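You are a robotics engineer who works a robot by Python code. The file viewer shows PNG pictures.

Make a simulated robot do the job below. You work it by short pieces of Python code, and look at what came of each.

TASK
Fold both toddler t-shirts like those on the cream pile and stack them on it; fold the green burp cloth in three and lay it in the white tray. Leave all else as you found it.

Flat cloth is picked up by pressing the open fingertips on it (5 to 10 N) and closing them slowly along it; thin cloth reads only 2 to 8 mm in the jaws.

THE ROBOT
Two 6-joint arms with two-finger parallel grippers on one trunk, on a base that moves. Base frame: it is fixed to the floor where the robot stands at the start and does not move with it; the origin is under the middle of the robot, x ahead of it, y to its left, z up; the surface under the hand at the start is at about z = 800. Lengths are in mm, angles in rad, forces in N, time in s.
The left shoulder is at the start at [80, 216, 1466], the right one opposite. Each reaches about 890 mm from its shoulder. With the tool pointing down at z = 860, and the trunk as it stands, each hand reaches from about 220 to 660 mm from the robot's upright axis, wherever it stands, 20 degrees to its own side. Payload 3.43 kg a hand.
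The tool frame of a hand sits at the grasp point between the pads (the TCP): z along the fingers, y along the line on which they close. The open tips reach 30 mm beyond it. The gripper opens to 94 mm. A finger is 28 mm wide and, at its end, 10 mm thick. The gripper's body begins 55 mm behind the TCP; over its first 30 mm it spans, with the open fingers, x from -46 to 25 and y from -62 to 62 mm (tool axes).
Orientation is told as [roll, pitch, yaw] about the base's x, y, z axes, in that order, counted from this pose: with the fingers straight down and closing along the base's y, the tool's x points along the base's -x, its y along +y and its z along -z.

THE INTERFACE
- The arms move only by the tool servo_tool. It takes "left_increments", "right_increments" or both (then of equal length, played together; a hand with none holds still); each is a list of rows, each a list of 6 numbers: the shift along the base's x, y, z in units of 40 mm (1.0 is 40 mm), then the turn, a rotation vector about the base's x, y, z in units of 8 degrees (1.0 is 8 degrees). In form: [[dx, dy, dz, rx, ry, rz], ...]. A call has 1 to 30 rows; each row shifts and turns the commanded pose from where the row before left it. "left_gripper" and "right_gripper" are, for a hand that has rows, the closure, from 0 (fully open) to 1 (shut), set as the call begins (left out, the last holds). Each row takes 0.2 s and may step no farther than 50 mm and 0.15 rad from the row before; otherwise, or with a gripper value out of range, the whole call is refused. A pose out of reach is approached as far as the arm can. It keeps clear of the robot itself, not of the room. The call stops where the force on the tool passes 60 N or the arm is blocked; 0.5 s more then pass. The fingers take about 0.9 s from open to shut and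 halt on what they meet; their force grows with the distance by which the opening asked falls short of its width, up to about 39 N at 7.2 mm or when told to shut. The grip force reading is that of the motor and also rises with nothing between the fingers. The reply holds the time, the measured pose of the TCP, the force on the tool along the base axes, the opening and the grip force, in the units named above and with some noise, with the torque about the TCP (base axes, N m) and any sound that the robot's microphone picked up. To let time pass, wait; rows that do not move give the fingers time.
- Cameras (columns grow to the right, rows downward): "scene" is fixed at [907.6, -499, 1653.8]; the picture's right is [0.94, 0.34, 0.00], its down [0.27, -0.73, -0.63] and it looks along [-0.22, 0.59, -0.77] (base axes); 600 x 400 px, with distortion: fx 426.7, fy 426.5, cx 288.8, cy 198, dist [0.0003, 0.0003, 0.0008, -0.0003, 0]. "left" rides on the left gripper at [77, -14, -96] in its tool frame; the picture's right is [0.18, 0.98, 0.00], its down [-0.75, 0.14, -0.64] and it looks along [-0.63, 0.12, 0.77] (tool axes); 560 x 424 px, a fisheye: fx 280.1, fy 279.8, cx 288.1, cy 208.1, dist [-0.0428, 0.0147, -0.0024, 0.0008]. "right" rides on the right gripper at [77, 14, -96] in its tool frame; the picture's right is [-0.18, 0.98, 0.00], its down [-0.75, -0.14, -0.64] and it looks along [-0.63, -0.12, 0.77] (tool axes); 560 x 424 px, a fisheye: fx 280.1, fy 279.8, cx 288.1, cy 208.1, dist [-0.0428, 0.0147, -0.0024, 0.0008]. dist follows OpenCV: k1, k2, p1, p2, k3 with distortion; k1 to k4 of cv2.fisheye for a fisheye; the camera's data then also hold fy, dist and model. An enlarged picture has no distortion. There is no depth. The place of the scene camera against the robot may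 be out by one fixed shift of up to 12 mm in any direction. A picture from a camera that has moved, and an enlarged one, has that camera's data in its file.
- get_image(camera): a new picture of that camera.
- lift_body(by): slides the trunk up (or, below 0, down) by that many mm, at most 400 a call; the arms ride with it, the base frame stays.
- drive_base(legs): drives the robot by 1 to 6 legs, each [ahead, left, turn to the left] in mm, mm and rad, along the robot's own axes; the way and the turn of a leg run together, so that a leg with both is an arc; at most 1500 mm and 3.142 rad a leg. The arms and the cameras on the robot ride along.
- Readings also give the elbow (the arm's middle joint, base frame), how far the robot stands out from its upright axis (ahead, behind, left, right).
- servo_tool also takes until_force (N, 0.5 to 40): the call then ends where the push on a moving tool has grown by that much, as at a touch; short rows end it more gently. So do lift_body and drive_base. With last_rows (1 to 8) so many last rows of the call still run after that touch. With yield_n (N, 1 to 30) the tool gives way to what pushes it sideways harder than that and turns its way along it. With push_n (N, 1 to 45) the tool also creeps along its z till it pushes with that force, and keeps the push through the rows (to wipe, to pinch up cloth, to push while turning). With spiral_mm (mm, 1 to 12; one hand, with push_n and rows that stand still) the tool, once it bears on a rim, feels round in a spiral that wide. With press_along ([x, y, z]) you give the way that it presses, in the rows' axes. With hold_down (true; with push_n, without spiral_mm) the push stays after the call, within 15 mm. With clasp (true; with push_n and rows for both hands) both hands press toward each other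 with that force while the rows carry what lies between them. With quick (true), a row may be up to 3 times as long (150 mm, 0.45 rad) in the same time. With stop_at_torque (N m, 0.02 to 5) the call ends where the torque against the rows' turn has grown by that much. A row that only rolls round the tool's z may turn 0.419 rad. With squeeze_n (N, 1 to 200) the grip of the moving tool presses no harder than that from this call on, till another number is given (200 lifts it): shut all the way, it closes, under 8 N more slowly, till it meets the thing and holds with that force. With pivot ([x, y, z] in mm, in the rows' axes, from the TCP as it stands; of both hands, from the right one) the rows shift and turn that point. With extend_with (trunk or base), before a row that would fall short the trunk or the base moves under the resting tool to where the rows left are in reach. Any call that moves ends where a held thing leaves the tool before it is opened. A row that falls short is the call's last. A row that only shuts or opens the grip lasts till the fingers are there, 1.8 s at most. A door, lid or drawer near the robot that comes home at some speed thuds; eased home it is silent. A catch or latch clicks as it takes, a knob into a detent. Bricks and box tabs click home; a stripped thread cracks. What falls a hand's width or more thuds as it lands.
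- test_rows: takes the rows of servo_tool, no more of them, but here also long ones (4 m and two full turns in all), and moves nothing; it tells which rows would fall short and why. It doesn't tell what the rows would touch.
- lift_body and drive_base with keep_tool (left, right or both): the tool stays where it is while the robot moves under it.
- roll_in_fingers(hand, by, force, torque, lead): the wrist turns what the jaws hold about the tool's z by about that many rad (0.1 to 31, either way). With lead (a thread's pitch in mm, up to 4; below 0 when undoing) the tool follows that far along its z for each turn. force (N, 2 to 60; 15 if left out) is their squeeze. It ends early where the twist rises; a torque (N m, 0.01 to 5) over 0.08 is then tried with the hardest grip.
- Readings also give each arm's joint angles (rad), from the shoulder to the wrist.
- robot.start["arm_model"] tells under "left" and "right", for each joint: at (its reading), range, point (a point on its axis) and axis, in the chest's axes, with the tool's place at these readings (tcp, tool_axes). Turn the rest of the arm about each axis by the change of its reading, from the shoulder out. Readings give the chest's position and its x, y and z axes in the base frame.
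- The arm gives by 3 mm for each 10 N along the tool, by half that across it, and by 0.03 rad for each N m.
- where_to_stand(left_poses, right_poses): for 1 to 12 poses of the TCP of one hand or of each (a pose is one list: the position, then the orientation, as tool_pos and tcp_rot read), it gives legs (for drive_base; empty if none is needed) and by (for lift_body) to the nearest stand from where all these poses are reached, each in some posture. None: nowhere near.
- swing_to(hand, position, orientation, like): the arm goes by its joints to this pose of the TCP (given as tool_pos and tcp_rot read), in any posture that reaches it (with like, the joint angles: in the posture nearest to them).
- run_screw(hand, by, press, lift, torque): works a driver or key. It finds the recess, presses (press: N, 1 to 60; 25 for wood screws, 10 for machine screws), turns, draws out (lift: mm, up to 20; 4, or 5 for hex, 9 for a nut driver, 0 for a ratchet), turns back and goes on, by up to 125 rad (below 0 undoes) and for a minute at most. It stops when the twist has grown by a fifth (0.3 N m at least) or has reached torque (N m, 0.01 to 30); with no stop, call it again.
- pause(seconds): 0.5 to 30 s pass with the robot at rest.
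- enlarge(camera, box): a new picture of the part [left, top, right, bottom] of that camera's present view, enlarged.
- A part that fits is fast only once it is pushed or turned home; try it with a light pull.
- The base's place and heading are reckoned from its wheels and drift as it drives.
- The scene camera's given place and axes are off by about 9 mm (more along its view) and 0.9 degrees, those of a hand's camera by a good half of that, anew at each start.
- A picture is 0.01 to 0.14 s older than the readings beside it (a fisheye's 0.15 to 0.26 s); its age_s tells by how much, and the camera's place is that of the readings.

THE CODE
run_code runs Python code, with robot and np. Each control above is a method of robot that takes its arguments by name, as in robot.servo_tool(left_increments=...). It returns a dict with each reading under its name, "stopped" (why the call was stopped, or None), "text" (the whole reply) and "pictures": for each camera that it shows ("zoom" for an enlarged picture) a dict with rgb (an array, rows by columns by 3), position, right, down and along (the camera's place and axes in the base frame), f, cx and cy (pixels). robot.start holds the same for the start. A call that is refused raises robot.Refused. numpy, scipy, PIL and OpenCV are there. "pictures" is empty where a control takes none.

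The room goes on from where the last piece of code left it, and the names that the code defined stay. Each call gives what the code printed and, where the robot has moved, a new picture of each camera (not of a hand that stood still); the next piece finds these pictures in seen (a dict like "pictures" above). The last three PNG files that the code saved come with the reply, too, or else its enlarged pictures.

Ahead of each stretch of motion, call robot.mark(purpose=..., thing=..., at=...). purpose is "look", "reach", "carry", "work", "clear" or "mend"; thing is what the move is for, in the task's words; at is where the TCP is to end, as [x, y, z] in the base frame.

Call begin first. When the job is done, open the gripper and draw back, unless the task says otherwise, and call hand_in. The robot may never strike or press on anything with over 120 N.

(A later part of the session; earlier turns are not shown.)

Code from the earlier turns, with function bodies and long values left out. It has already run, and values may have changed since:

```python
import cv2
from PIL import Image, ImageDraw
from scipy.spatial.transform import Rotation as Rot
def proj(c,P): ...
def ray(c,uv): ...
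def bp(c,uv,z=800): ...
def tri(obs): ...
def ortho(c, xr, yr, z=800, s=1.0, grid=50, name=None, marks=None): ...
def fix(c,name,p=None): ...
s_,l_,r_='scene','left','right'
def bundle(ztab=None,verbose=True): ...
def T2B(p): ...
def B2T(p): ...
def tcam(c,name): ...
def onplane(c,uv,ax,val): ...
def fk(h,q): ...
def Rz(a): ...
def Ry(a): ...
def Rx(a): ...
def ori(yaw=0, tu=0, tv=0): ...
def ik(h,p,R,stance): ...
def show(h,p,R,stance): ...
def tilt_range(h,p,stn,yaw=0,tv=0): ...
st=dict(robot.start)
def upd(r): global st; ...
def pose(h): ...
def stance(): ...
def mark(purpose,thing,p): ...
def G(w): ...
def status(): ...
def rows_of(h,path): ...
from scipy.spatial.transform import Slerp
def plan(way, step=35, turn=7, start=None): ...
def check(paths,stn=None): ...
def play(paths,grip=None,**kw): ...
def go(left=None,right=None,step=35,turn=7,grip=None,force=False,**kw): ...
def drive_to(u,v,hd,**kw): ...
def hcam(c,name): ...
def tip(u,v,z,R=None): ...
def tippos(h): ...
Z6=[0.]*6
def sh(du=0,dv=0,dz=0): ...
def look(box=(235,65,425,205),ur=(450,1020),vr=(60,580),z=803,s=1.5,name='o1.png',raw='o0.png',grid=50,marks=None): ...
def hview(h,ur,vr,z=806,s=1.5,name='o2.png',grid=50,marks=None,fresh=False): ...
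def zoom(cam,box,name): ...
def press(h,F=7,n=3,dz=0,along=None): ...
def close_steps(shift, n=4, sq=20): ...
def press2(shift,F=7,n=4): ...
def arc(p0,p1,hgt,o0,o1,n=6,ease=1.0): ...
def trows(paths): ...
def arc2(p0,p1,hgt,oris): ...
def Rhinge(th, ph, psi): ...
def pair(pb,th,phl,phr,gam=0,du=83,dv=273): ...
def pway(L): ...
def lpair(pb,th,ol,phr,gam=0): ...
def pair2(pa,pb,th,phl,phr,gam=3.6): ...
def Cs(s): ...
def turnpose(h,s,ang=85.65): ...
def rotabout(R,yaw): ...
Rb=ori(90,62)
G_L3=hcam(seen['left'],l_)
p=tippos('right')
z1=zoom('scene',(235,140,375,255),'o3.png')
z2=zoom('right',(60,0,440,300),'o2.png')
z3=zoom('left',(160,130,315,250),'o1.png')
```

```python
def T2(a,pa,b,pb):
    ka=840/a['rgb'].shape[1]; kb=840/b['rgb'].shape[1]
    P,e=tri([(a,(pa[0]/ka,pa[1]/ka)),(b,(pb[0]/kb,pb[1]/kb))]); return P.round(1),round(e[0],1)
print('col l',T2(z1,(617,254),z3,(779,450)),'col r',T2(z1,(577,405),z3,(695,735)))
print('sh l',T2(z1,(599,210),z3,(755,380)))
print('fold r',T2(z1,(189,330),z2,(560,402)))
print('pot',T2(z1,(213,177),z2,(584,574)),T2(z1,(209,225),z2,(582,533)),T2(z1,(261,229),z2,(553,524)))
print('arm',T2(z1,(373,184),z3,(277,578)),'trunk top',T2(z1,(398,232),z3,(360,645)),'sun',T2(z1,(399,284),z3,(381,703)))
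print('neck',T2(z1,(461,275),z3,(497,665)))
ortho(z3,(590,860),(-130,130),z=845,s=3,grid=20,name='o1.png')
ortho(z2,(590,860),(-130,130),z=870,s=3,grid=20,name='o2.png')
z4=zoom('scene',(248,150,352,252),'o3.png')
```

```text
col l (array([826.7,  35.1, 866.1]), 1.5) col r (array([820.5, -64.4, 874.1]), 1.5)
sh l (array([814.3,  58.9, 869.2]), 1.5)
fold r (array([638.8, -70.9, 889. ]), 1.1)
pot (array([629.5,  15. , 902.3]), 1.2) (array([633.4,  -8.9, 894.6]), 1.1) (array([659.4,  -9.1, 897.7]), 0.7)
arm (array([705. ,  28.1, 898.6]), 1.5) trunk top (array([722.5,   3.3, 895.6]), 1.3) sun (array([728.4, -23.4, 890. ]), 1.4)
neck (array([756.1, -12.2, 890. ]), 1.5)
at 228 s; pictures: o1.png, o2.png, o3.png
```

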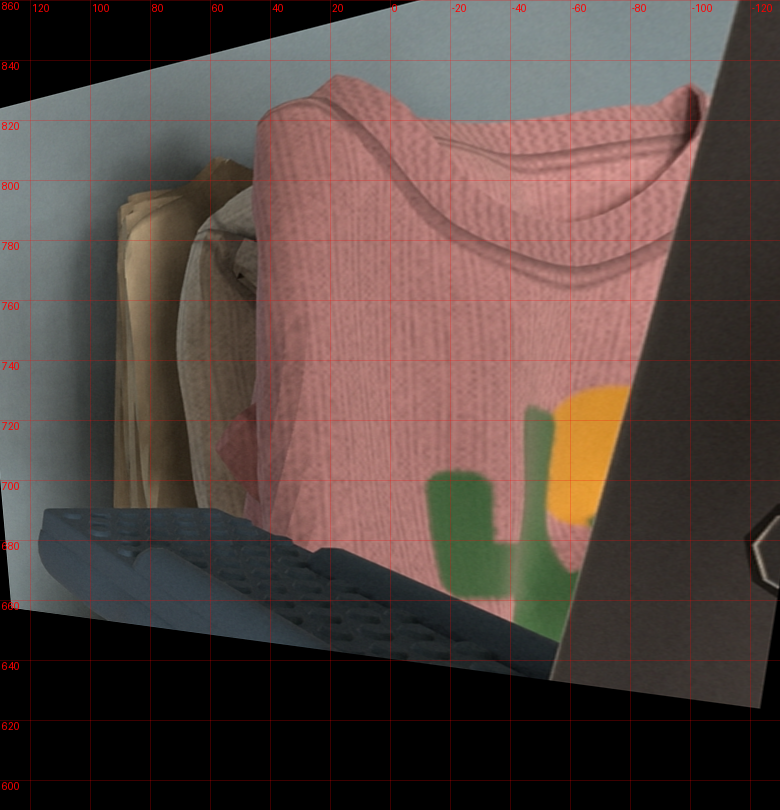

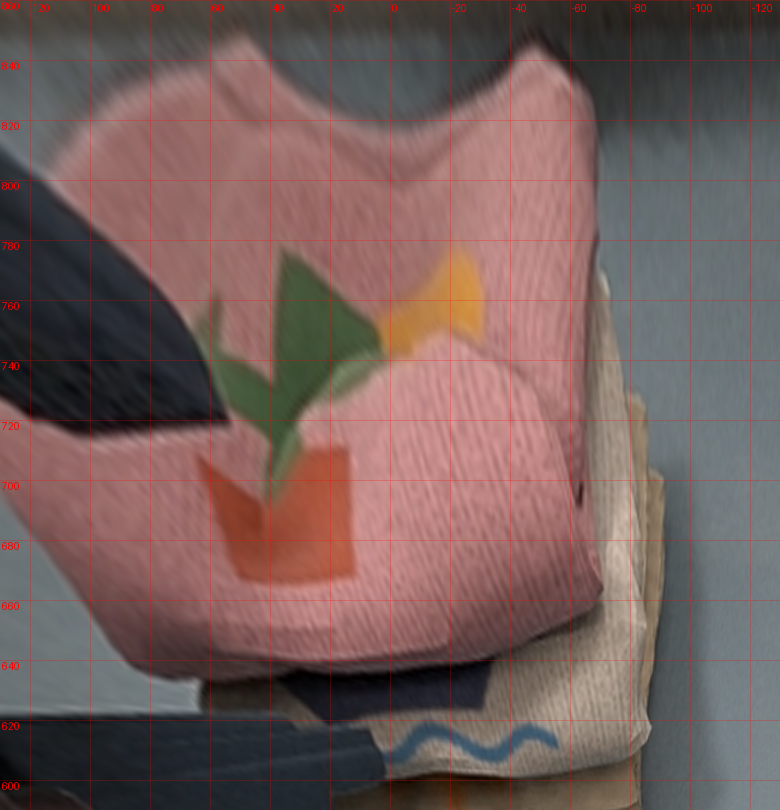

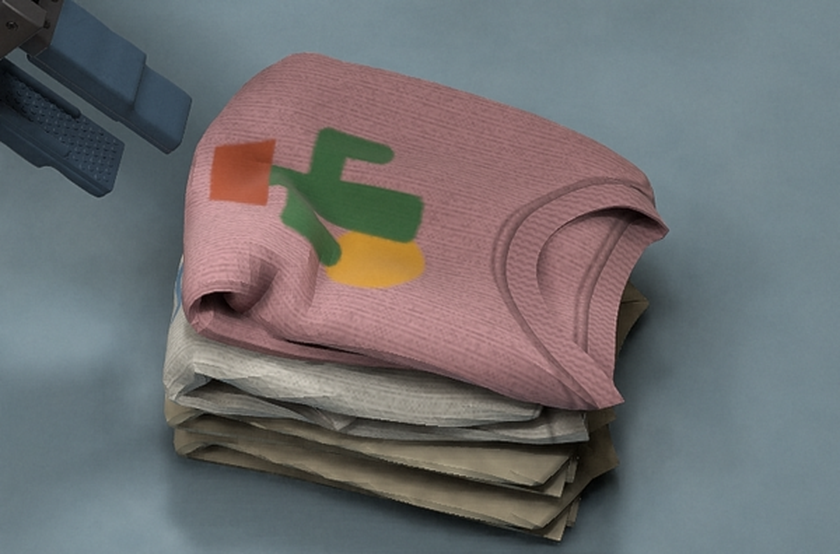

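```python
def RZX(z,x):
    z=np.array(z,float); z/=np.linalg.norm(z); x=np.array(x,float); x-=z*(x@z); x/=np.linalg.norm(x)
    return np.stack([x,np.cross(z,x),z],1)
sd=lambda a:np.sin(np.radians(a)); cd=lambda a:np.cos(np.radians(a))
RL0=RZX((sd(20),-cd(20),0),(0,0,1)); RR0=RZX((sd(28),cd(28),0),(0,0,1))
def slerp(A,B,s): return Slerp([0,1],Rot.from_matrix(np.array([A,B])))(s).as_matrix()
stn=(244.5,158.5,0,1335)
show('left',*tip(932,185,1018,RL0),stn); show('right',*tip(925,-165,1015,RR0),stn)
Rr=pose('right')[1]; Rl=pose('left')[1]
way1={'left':[tip(790,190,1030,slerp(Rl,RL0,.35)),tip(830,200,1075,slerp(Rl,RL0,.7)),tip(890,200,1110,RL0)],
     'right':[tip(590,-90,960,slerp(Rr,RR0,.25)),tip(700,-190,1060,slerp(Rr,RR0,.65)),tip(865,-190,1110,RR0)]}
way1={'left':[tip(780,185,1005,slerp(Rl,RL0,.3)),tip(830,200,1015,slerp(Rl,RL0,.75))],
     'right':[tip(590,-100,960,slerp(Rr,RR0,.25)),tip(720,-195,1010,slerp(Rr,RR0,.65))]}
paths=plan(way1,35,7); print(check(paths)); t=trows(paths)
show('left',*way1['left'][-1],stn); show('right',*way1['right'][-1],stn)
```

```text
l [ 922.  213. 1018.] d=616 [ 0.06  0.51  1.12  1.55 -1.28  1.63] el [ 533.  387. 1037.] []
r [ 911. -191. 1015.] d=665 [ 0.57  0.75  0.69 -1.56 -1.65 -1.44] el [ 554. -205. 1094.] []
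[('left', 12, array([ 786.,  209., 1022.]), ['roll'], array([-0.24, -0.15,  1.78,  0.57, -0.48, -3.  ])), ('right', 4, array([564., -82., 964.]), ['roll'], array([ 0.67, -0.74,  2.06, -1.08, -0.81, -3.03]))]
left hand would fall short: row 14, 15, 16, 17 (row 14: joint 6 at its end (1 is at the shoulder); short by 6.0 mm and 0.105 rad; another posture of the arm reaches the last pose; with extend_with the robot looks for a place from which the rows are in reach)
right hand would fall short: row 4, 5, 6, 7, 8, 9, 10, 11, 12, 13, 14, 15, 16, 17 (row 4: the arm would meet the robot's body; short by 14.0 mm and 0.07 rad; another posture of the arm reaches the last pose; with extend_with the robot looks for a place from which the rows are in reach)
l [ 809.  221. 1019.] d=445 [-0.03 -0.02  1.95  1.05 -0.88  2.64] el [353. 373. 972.] []
r [ 695. -212. 1012.] d=459 [ 0.93 -0.03  1.89 -1.5  -1.56 -2.46] el [339. -77. 972.] []
at 228 s; pictures: scene
```

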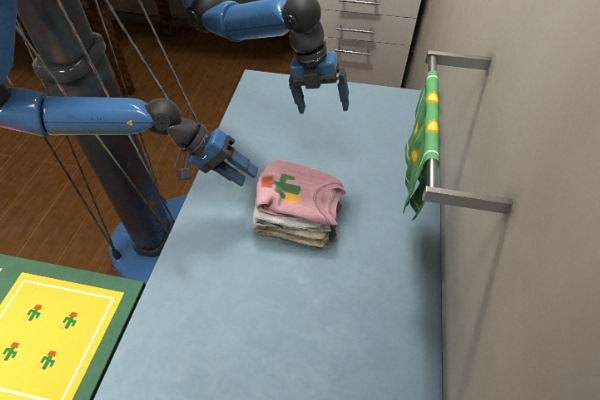

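```python
RL0=RZX((sd(20),-cd(20),0),(0,0,-1)); RR0=RZX((sd(28),cd(28),0),(0,0,-1))
show('left',*tip(932,185,1018,RL0),stn); show('right',*tip(925,-165,1015,RR0),stn)
upd(robot.lift_body(by=-45,keep_tool='both')) if False else None
way1={'left':[tip(810,175,960,ori(-100,12,-10)),tip(868,165,905,ori(-112,10,-24))],
     'right':[tip(600,-105,950,slerp(Rr,RR0,.15)),tip(740,-200,1000,slerp(Rr,RR0,.5))]}
paths=plan(way1,35,7); print(check(paths)); t=trows(paths)
show('left',*way1['left'][-1],stance()); show('left',*way1['left'][-1],stn); show('right',*way1['right'][-1],stn)
if 'every row' in t['text']:
    mark('reach','green burp cloth',(930,135,1015))
    play(paths); status()
    zl=zoom('left',(150,60,420,270),'o1.png')
```

```text
l [ 922.  213. 1018.] d=616 [ 0.06  0.51  1.12  1.55 -1.28 -1.51] el [ 533.  387. 1037.] []
r [ 911. -191. 1015.] d=665 [ 0.57  0.75  0.69 -1.56 -1.65  1.71] el [ 554. -205. 1094.] []
[]
right hand would fall short: row 2, 3, 4, 5, 6, 7, 8, 9 (row 2: the arm would meet the robot's body; short by 16.0 mm and 0.035 rad; another posture of the arm reaches the last pose; with extend_with the robot looks for a place from which the rows are in reach)
l [863. 177. 932.] d=628 [-0.22  0.48  1.03  0.38 -1.26 -1.8 ] el [ 521.  330. 1170.] []
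l [863. 177. 932.] d=561 [-0.22  0.5   1.44  0.37 -1.66 -1.65] el [ 527.  328. 1036.] []
r [ 722. -218. 1016.] d=451 [ 0.8   0.2   1.92 -1.1  -1.88  1.69] el [ 400. -136.  988.] []
at 228 s; pictures: scene
```

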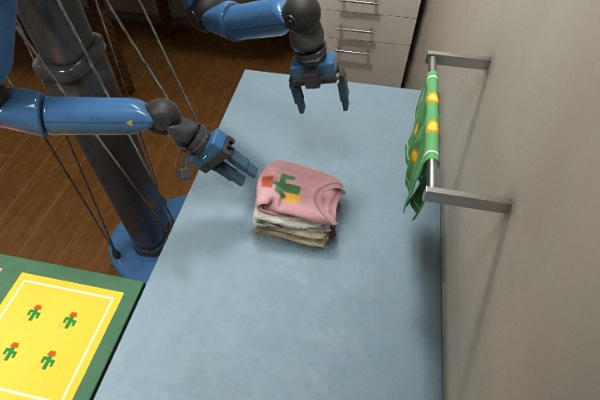

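```python
way1={'left':[tip(810,175,960,ori(-100,12,-10)),tip(868,165,905,ori(-112,10,-24))],
     'right':[tip(618,-60,975,ori(80,28,2)),tip(760,-195,1005,ori(45,22,35))]}
paths=plan(way1,35,7); print(check(paths)); t=trows(paths)
show('right',*way1['right'][-1],stn)
if 'every row' in t['text']:
    mark('reach','green burp cloth',(930,135,1015))
    play(paths); status()
    zl=zoom('left',(150,60,420,270),'o1.png')
```

```text
[]
every row is in reach
r [ 749. -212. 1028.] d=470 [ 0.65  0.39  1.85 -0.87 -2.11  0.92] el [ 461. -161. 1014.] ['wrist']
left [862.7 177.4 931.9] z [ 0.17 -0.4  -0.9 ] y [ 0.9  -0.31  0.31] F [-0.7 -0.8  0.2] w 93.9 g 0.1 q [-0.22  0.48  1.04  0.38 -1.27 -1.8 ]
right [ 749.7 -211.4 1027.7] z [ 0.35  0.56 -0.75] y [-0.74  0.66  0.15] F [ 2.6 -1.5  3.3] w 36.1 g 0.1 q [ 0.65  0.26  1.58  0.75 -1.84 -1.23]
stance [ 245.   158.6   -0.1 1473.6] t 230.8
at 231 s; pictures: scene, right, left, o1.png
```

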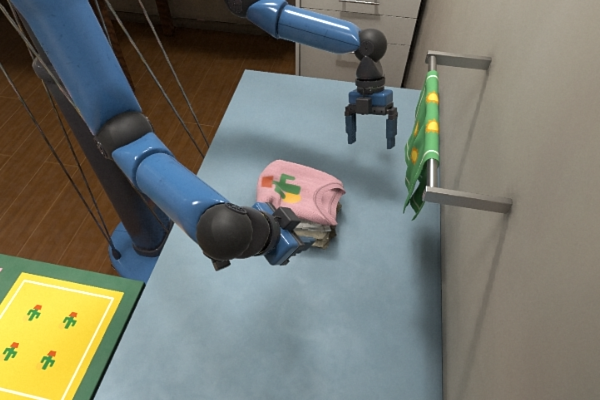

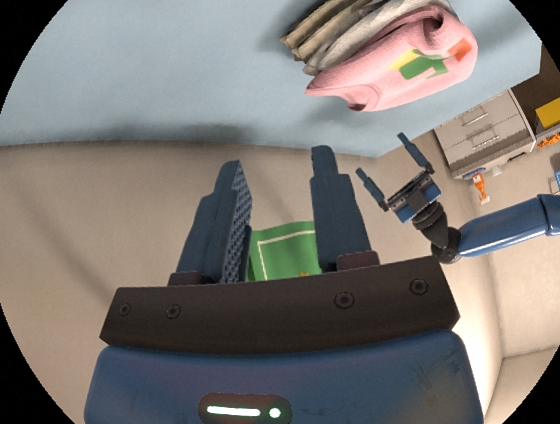

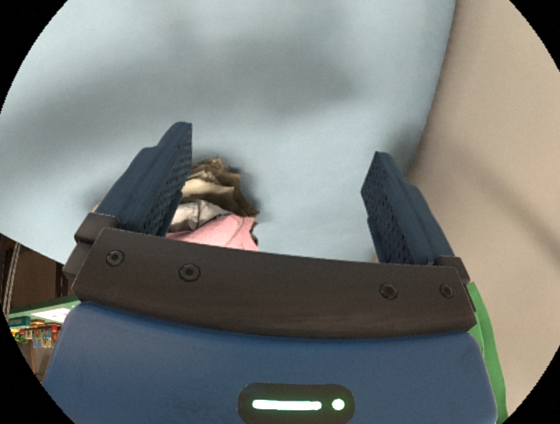

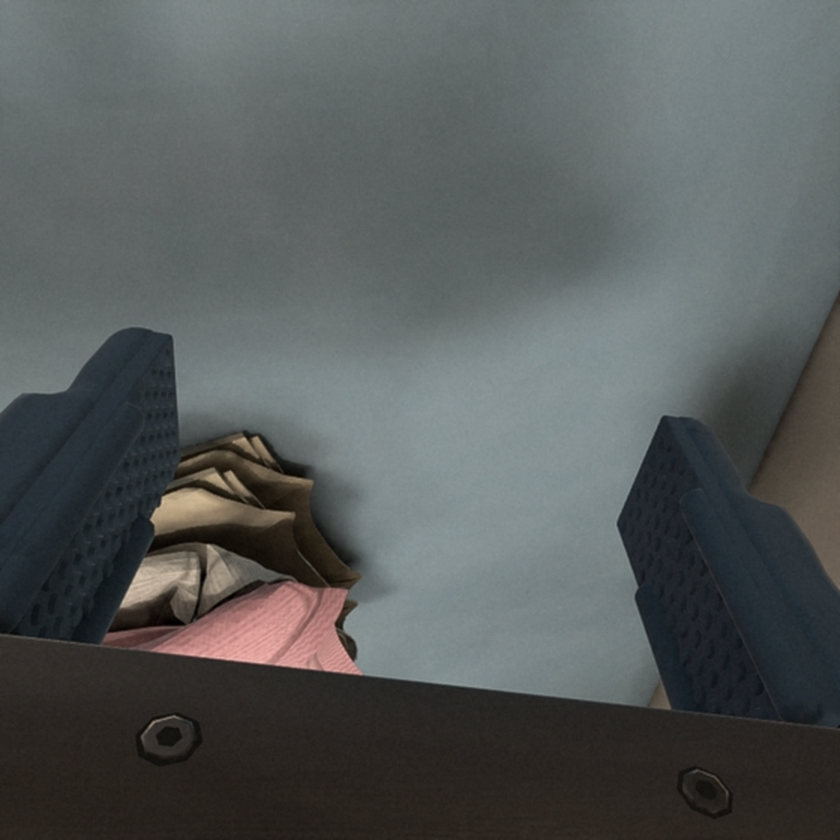

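```python
zr_=zoom('right',(270,0,490,130),'o1.png'); Image.open('o1.png').rotate(180).save('o1.png')
zl_=zoom('left',(155,150,275,260),'o2.png'); Image.open('o2.png').rotate(180).save('o2.png')
def virt(c,target,f=900,W=900,H=600,name='o3.png',up=(0,0,1)):
    a=np.array(target,float)-c['position']; a/=np.linalg.norm(a); rt=np.cross(a,up); rt/=np.linalg.norm(rt); dn=np.cross(a,rt)
    X,Y=np.meshgrid((np.arange(W)-W/2)/f,(np.arange(H)-H/2)/f)
    P=c['position']+300*(a+X[...,None]*rt+Y[...,None]*dn); uv=proj(c,P).astype(np.float32)
    im=cv2.remap(np.ascontiguousarray(c['rgb']),uv[...,0],uv[...,1],cv2.INTER_CUBIC); Image.fromarray(im).save(name)
    return dict(position=c['position'],right=rt,down=dn,along=a,f=f,cx=W/2,cy=H/2,rgb=im)
v=virt(zr_,(720,-30,860),f=1300)
```

```text
at 231 s; pictures: o1.png, o2.png, o3.png
```

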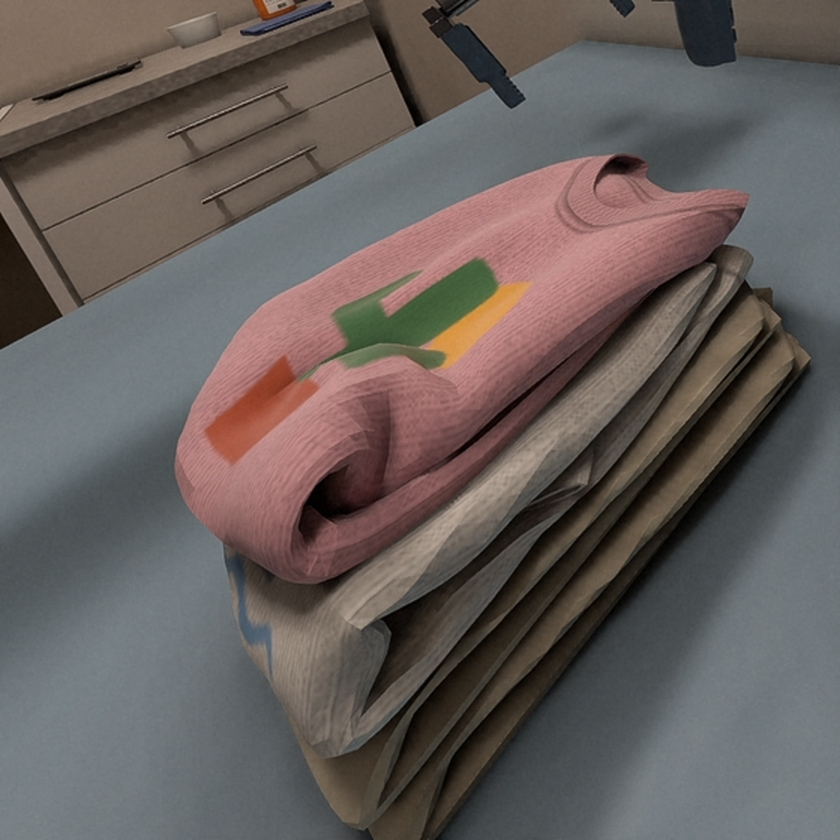

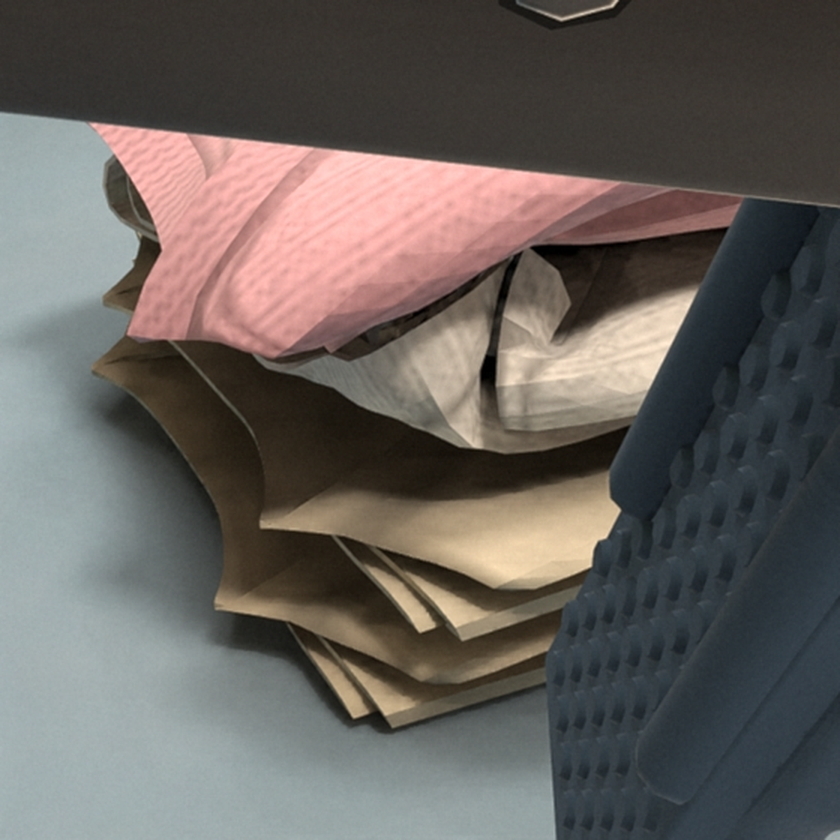

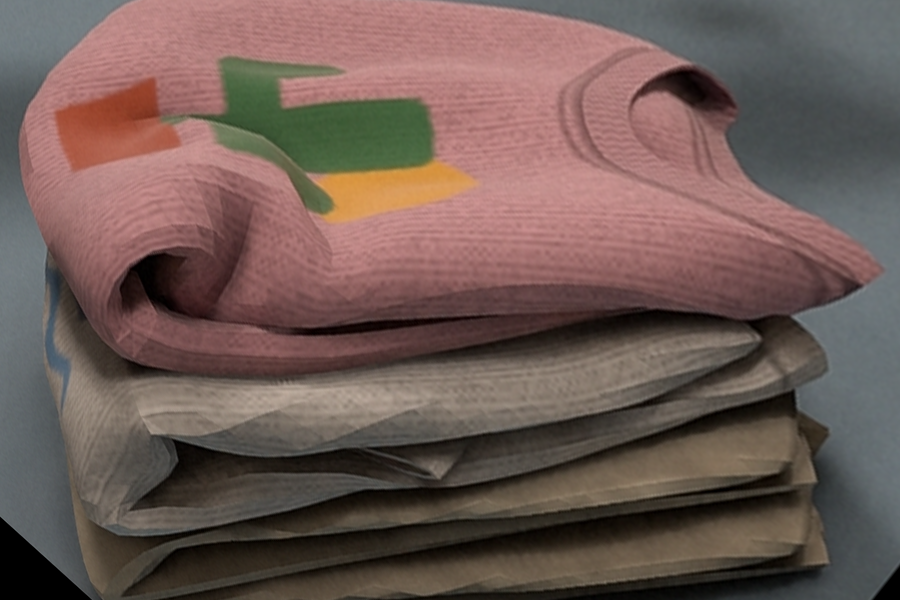

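```python
Rl=pose('left')[1]; Rr=pose('right')[1]
RRm=RZX((0.62,0.7,-0.35),(0,0,-1))
way1={'left':[tip(865,195,965,slerp(Rl,RL0,.45)),tip(875,205,1018,RL0)],
     'right':[tip(790,-198,1010,slerp(Rr,RRm,.5)),tip(830,-200,1015,RRm)]}
paths=plan(way1,35,8); print(check(paths)); t=trows(paths)
show('right',*way1['right'][-1],stn); show('left',*way1['left'][-1],stn)
if 'every row' in t['text']:
    play(paths,grip={'left':28,'right':28})
    upd(robot.lift_body(by=-145,keep_tool='both'))
    go(left=[tip(928,175,1018,RL0)],right=[tip(912,-160,1015,RR0)],step=22,turn=6); status()
    zl=zoom('left',(170,60,410,270),'o1.png'); zr=zoom('right',(160,70,400,280),'o2.png'); zs=zoom('scene',(360,130,480,250),'o3.png')
```

```text
[]
every row is in reach
r [ 811. -221. 1026.] d=530 [ 0.71  0.37  1.59 -1.23 -1.69  1.2 ] el [ 450. -165. 1011.] []
l [ 865.  233. 1018.] d=570 [ 0.11  0.33  1.39  1.53 -1.33 -1.41] el [ 477.  391. 1005.] []
left [ 916.1  203.1 1019.1] z [ 0.34 -0.94 -0.  ] y [0.94 0.34 0.01] F [-0.3 -0.4  1.3] w 29.3 g 0.1 q [ 0.04  0.48  1.18  1.54 -1.26 -1.48]
right [ 897.2 -186.1 1015.1] z [0.47 0.88 0.  ] y [-0.88  0.47 -0.  ] F [ 1.6 -2.3  4. ] w 27.2 g 0.0 q [ 0.58  0.67  0.85  1.57 -1.66 -1.62]
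stance [ 244.   158.8   -0.1 1329.1] t 237.7
at 238 s; pictures: scene, right, left, o1.png, o2.png, o3.png
```

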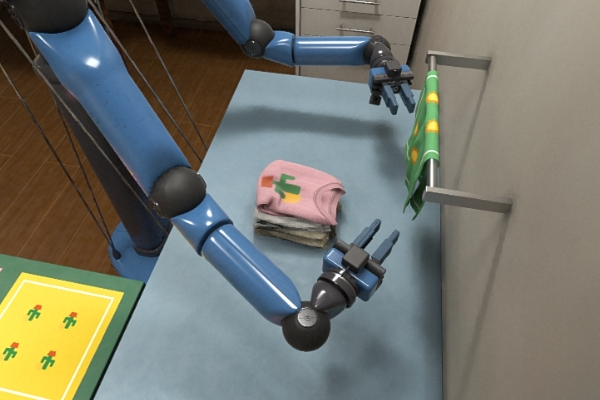

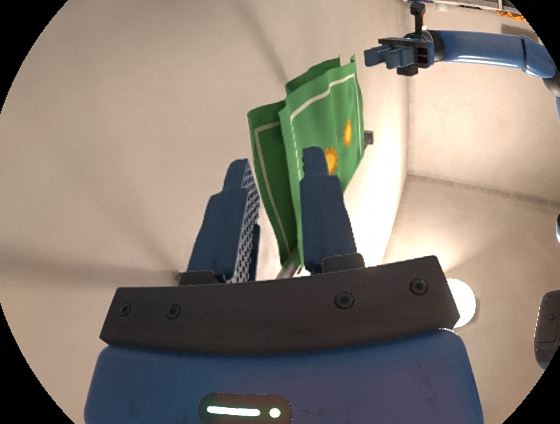

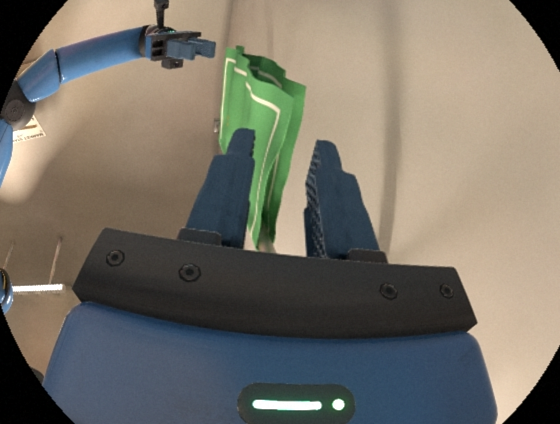

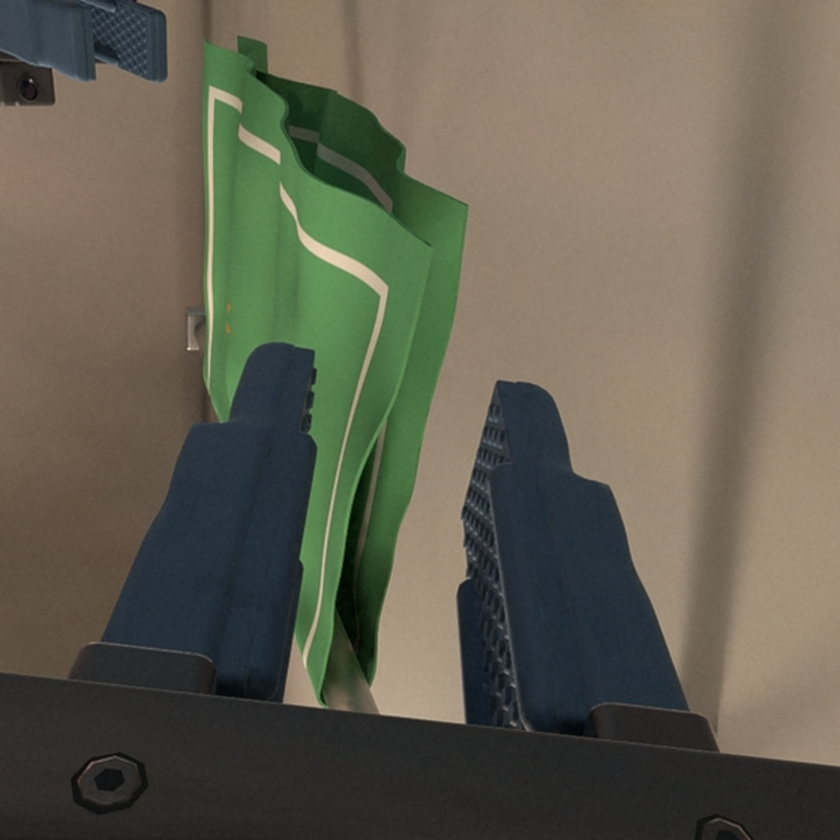

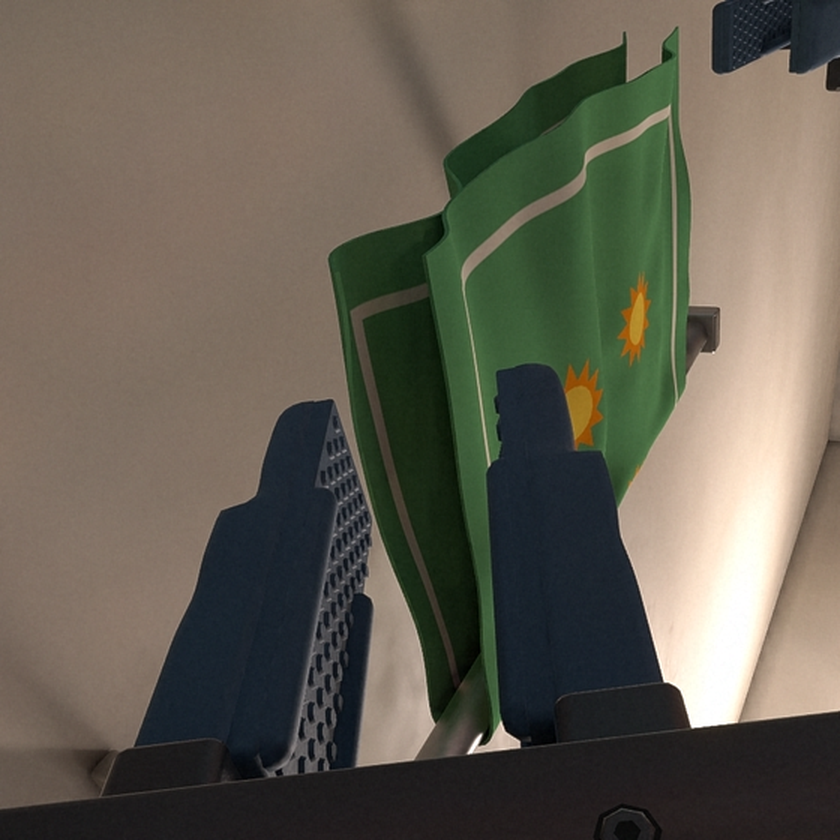

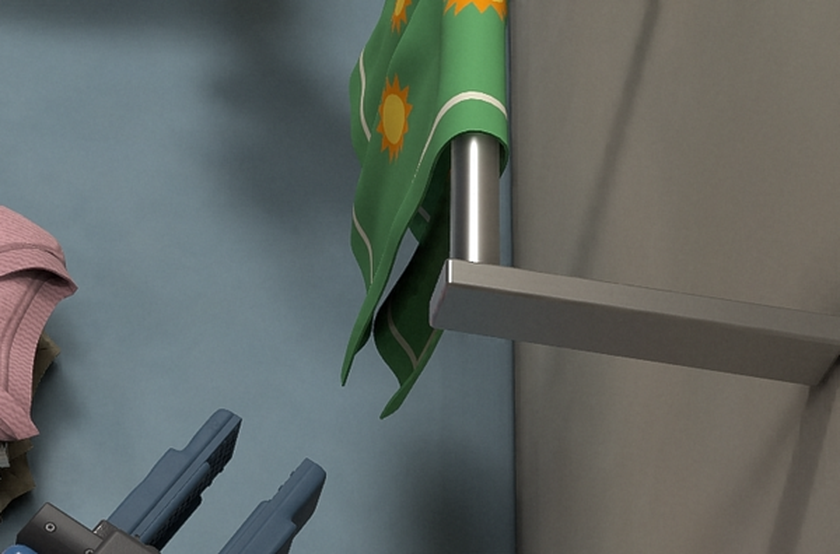

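```python
print('LF',T2(zl,(431,247),zr,(678,27)),'LB',T2(zl,(468,206),zr,(625,32)))
print('RF',T2(zr,(424,254),zl,(204,42)),T2(zr,(424,254),zs,(343,386)),'RB',T2(zr,(328,259),zl,(238,37)),T2(zr,(328,259),zs,(382,418)))
print('white line L',T2(zl,(388,290),zr,(670,106)),'R',T2(zl,(210,88),zr,(462,270)))
k=1.5
print('L front bottom edge',[bp(zl,(x/k,y/k),1000).round() for x,y in [(431,247),(392,212),(340,187),(300,160),(283,125)]])
print('L back bottom edge',[bp(zl,(x/k,y/k),997).round() for x,y in [(468,206),(435,188),(403,170),(400,145),(340,93)]])
print('L front side',[onplane(zl,(x/k,y/k),1,120).round() for x,y in [(422,290),(412,340),(398,390),(372,450)]])
print('L back side',[onplane(zl,(x/k,y/k),1,112).round() for x,y in [(463,250),(455,310),(438,380),(420,460)]])
print('R front bottom edge',[bp(zr,(x/k,y/k),999).round() for x,y in [(424,254),(441,237),(442,212),(480,175),(560,122)]])
print('R back bottom edge',[bp(zr,(x/k,y/k),995).round() for x,y in [(328,259),(345,243),(400,224),(440,213)]])
print('R front side',[onplane(zr,(x/k,y/k),1,-103).round() for x,y in [(432,310),(444,380),(455,450)]])
print('R back side',[onplane(zr,(x/k,y/k),1,-108).round() for x,y in [(338,330),(352,420),(375,530)]])
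```

```text
LF (array([ 948. ,  125.3, 1004. ]), 1.1) LB (array([ 964.1,  107. , 1000.3]), 1.2)
RF (array([ 938.9, -106.4, 1004.6]), 0.2) (array([ 940.9, -105.7, 1005. ]), 1.4) RB (array([ 955.7, -118.9, 1001.8]), 0.9) (array([ 958.5, -116.8, 1001.8]), 0.4)
white line L (array([ 947.1,  101.9, 1025.4]), 4.3) R (array([ 939.3,  -89.3, 1016.7]), 1.0)
L front bottom edge [array([ 944.,  135., 1000.]), array([ 943.,  113., 1000.]), array([ 936.,   98., 1000.]), array([ 931.,   78., 1000.]), array([ 935.,   43., 1000.])]
L back bottom edge [array([961., 115., 997.]), array([957., 103., 997.]), array([954.,  90., 997.]), array([962.,  65., 997.]), array([963.,   5., 997.])]
L front side [array([ 951.,  120., 1015.]), array([ 951.,  120., 1027.]), array([ 949.,  120., 1040.]), array([ 945.,  120., 1058.])]
L back side [array([ 963.,  112., 1008.]), array([ 965.,  112., 1023.]), array([ 964.,  112., 1042.]), array([ 964.,  112., 1067.])]
R front bottom edge [array([ 930., -120.,  999.]), array([ 930., -111.,  999.]), array([938., -96., 999.]), array([941., -71., 999.]), array([937., -28., 999.])]
R back bottom edge [array([ 944., -133.,  995.]), array([ 946., -125.,  995.]), array([ 938., -114.,  995.]), array([ 931., -108.,  995.])]
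R front side [array([ 942., -103., 1020.]), array([ 943., -103., 1040.]), array([ 944., -103., 1062.])]
R back side [array([ 969., -108., 1024.]), array([ 973., -108., 1052.]), array([ 977., -108., 1094.])]
at 238 s; pictures: none, as the robot has not moved
```

```python
RL1=RZX((sd(11),-cd(11),0),(0,0,-1)); RR1=RZX((sd(24),cd(24),0),(0,0,-1))
mark('reach','green burp cloth',(941,134,1020))
go(left=[tip(942,146,1020,RL1),tip(946,126,1020,RL1),tip(947.5,105,1020,RL1)],
   right=[tip(925,-131,1021,RR1),tip(934.5,-110,1021,RR1),tip(944.5,-87,1021,RR1)],grip={'left':15,'right':16},step=9,turn=4)
status()
zl=zoom('left',(200,70,380,230),'o1.png'); zr=zoom('right',(180,90,360,250),'o2.png'); zs=zoom('scene',(375,165,455,245),'o3.png')
```

```text
left [ 942.7  133.8 1019. ] z [ 0.19 -0.98  0.  ] y [ 0.98  0.19 -0.  ] F [-0.6 -0.5 -0.3] w 15.3 g 0.0 q [-0.07  0.72  0.77  1.59 -1.31 -1.65]
right [ 933.1 -114.7 1020. ] z [ 0.41  0.91 -0.  ] y [-0.91  0.41  0.  ] F [ 2.2 -2.9  6.5] w 16.1 g 0.1 q [ 0.43  0.71  0.8   1.57 -1.58 -1.63]
stance [ 244.9  158.6   -0.1 1329.1] t 240.3
at 240 s; pictures: scene, right, left, o1.png, o2.png, o3.png
```

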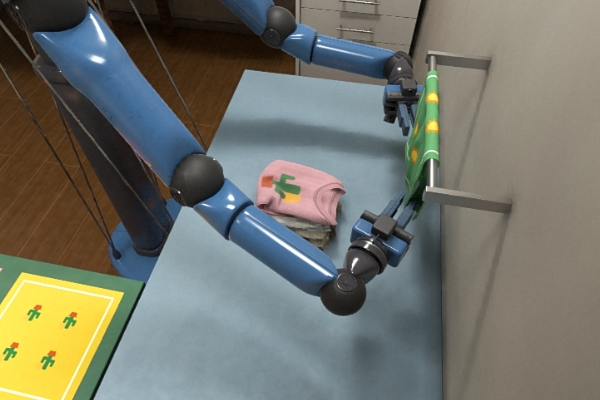

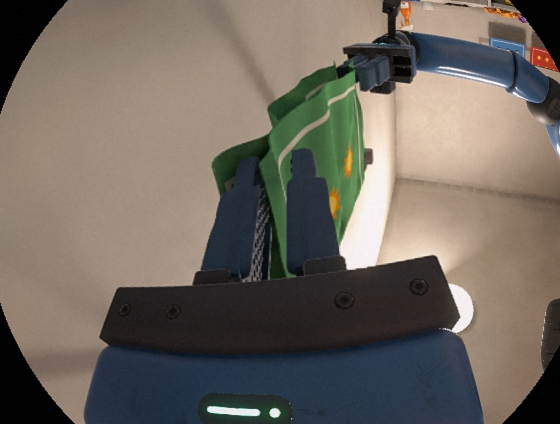

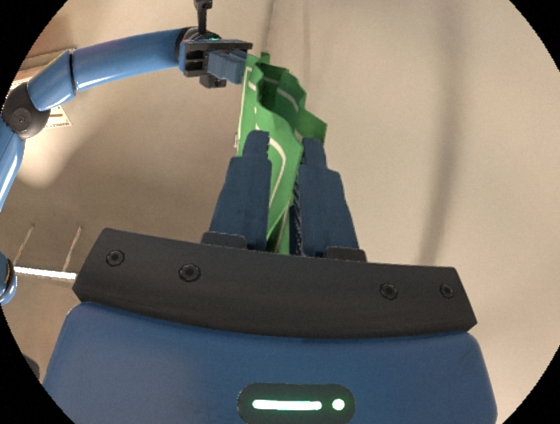

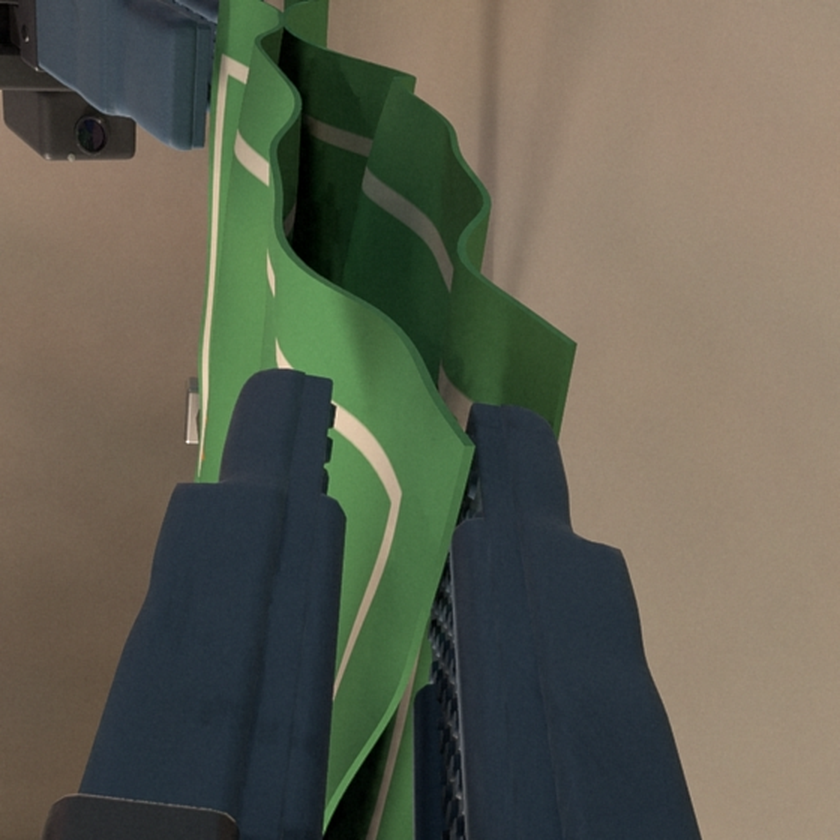

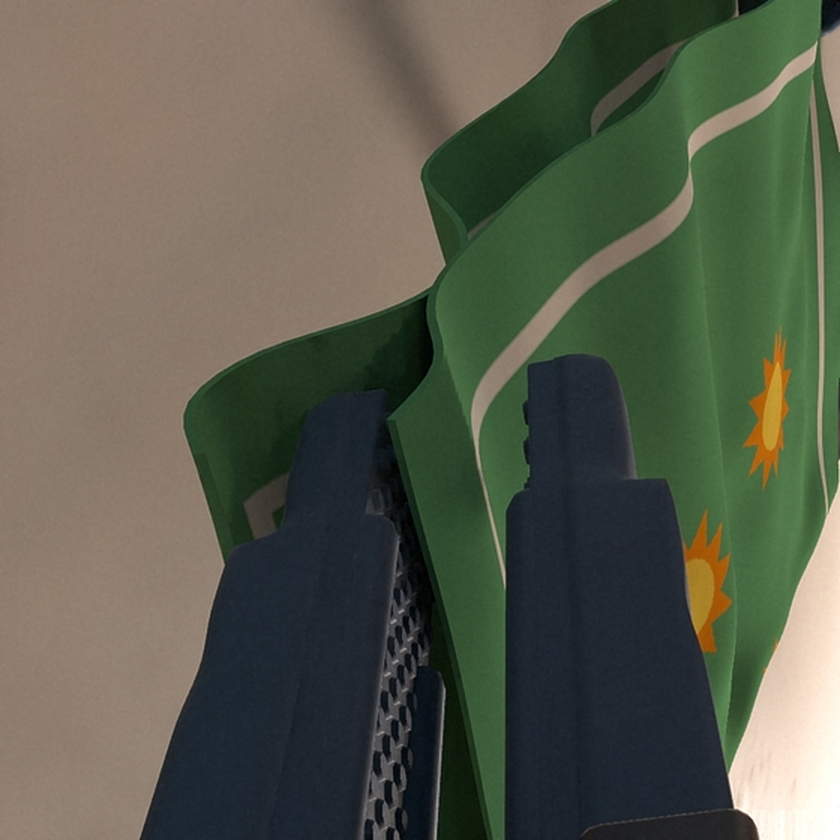

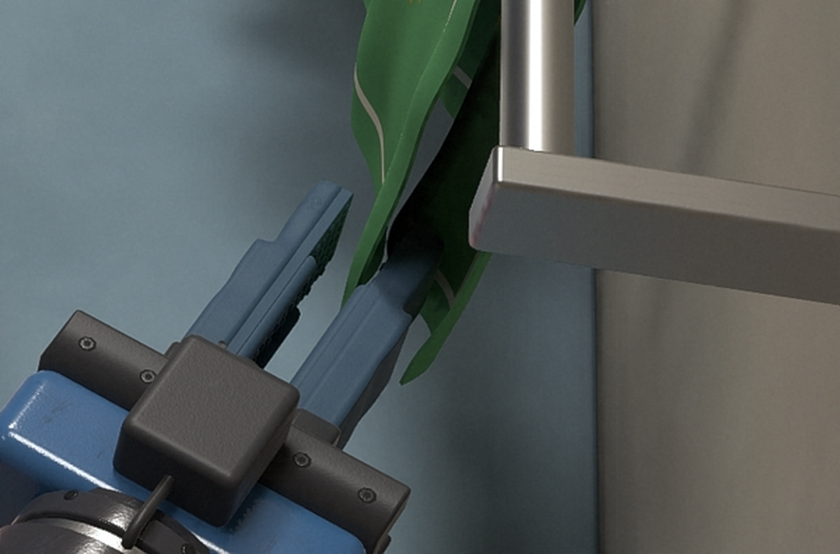

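```python
def Rside(h,roll,yaw,pitch=0):
    s=1 if h=='left' else -1
    return Rz(s*yaw)@Rx(s*pitch)@Ry(roll)@RZX((0,-s,0),(0,0,-1))
def gpair(u,vc,z,roll,yl,yr,pitch=0,sep=194):
    return tip(u,vc+sep/2,z,Rside('left',roll,yl,pitch)),tip(u,vc-sep/2,z,Rside('right',roll,yr,pitch))
def gway(L):
    P=[gpair(*a) for a in L]; return {'left':[a for a,b in P],'right':[b for a,b in P]}
upd(robot.servo_tool(left_increments=[Z6],right_increments=[Z6],left_gripper=1,right_gripper=1,squeeze_n=20))
print(st['left_gripper_width'],st['right_gripper_width'])
L=[(890,8,1040,30,14,22),(830,6,1105,65,18,20),(805,5,1190,100,20,20),(790,5,1272,128,20,20)]
paths=plan(gway(L),30,8); print(check(paths),len(paths['left'])); t=trows(paths)
if 'every row' in t['text']:
    mark('carry','green burp cloth',(620,515,835))
    play(paths); status()
```

```text
2.0 2.0
[] 17
every row is in reach
left [ 779.8  130.1 1272.7] z [ 0.34 -0.94  0.01] y [-0.58 -0.22 -0.79] F [-0.5 -2.3 -0.9] w 2.0 g 19.6 q [-0.13  0.45  2.15  1.15 -1.32  1.74]
right [ 779.4 -120.8 1272.8] z [0.35 0.94 0.  ] y [ 0.57 -0.21  0.79] F [ 1.6 -2.9  4.6] w 2.0 g 21.7 q [ 0.59  0.59  1.87  1.75 -1.72  1.56]
stance [ 244.7  158.7   -0.1 1329.1] t 245.3
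at 245 s; pictures: scene, right, left
```

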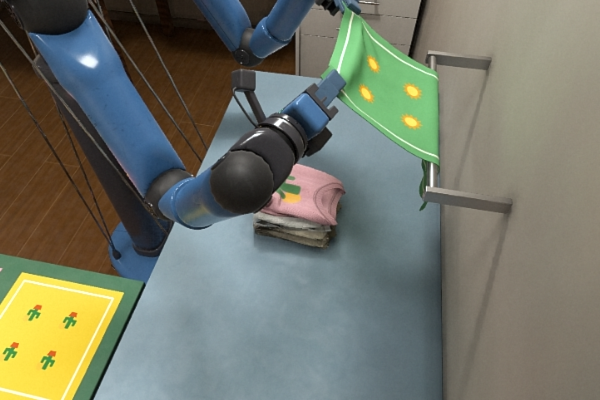

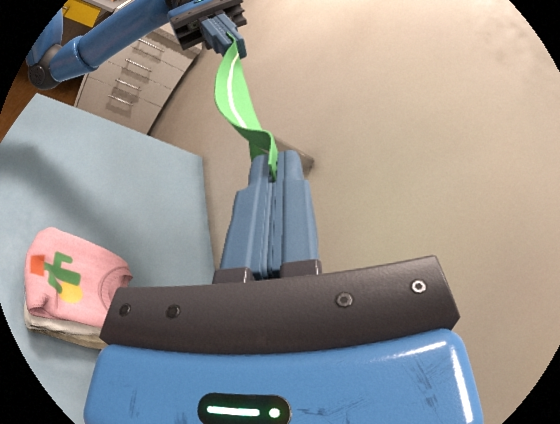

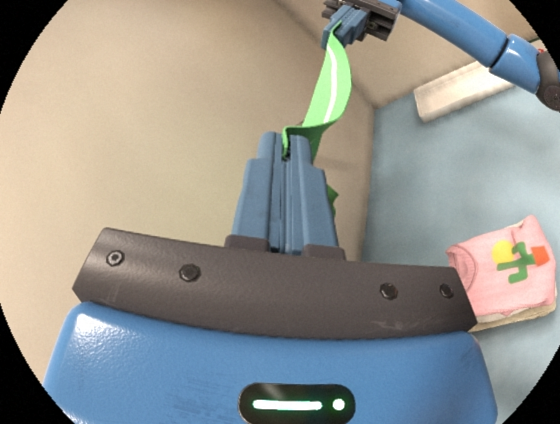

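```python
zr=zoom('right',(10,215,145,345),'o0.png'); zl=zoom('left',(440,205,560,340),'o0.png')
I1=ortho(zr,(590,860),(-130,130),z=885,s=2.5,grid=20); I2=ortho(zl,(590,860),(-130,130),z=885,s=2.5,grid=20)
I=Image.new('RGB',(1300,675)); I.paste(I1,(0,0)); I.paste(I2,(650,0)); 
TRAY2=zoom('left',(405,55,545,130),'o0.png')
I.save('o1.png'); ortho(TRAY2,(420,920),(-850,-550),z=833,s=1.5,grid=50,name='o2.png')
upd(robot.lift_body(by=172)); status()
z=zoom('scene',(270,0,510,240),'o3.png')
```

```text
left [ 779.9  129.8 1443.7] z [ 0.34 -0.94  0.01] y [-0.58 -0.22 -0.79] F [-0.6 -1.5 -0.6] w 2.0 g 19.5 q [-0.13  0.45  2.15  1.15 -1.32  1.74]
right [ 779.9 -120.9 1444. ] z [0.35 0.94 0.  ] y [ 0.58 -0.21  0.79] F [ 1.4 -2.1  5.9] w 2.0 g 21.9 q [ 0.59  0.59  1.87  1.76 -1.72  1.56]
stance [ 244.9  158.7   -0.1 1500.6] t 248.7
at 249 s; pictures: scene, right, left, o1.png, o2.png, o3.png
```

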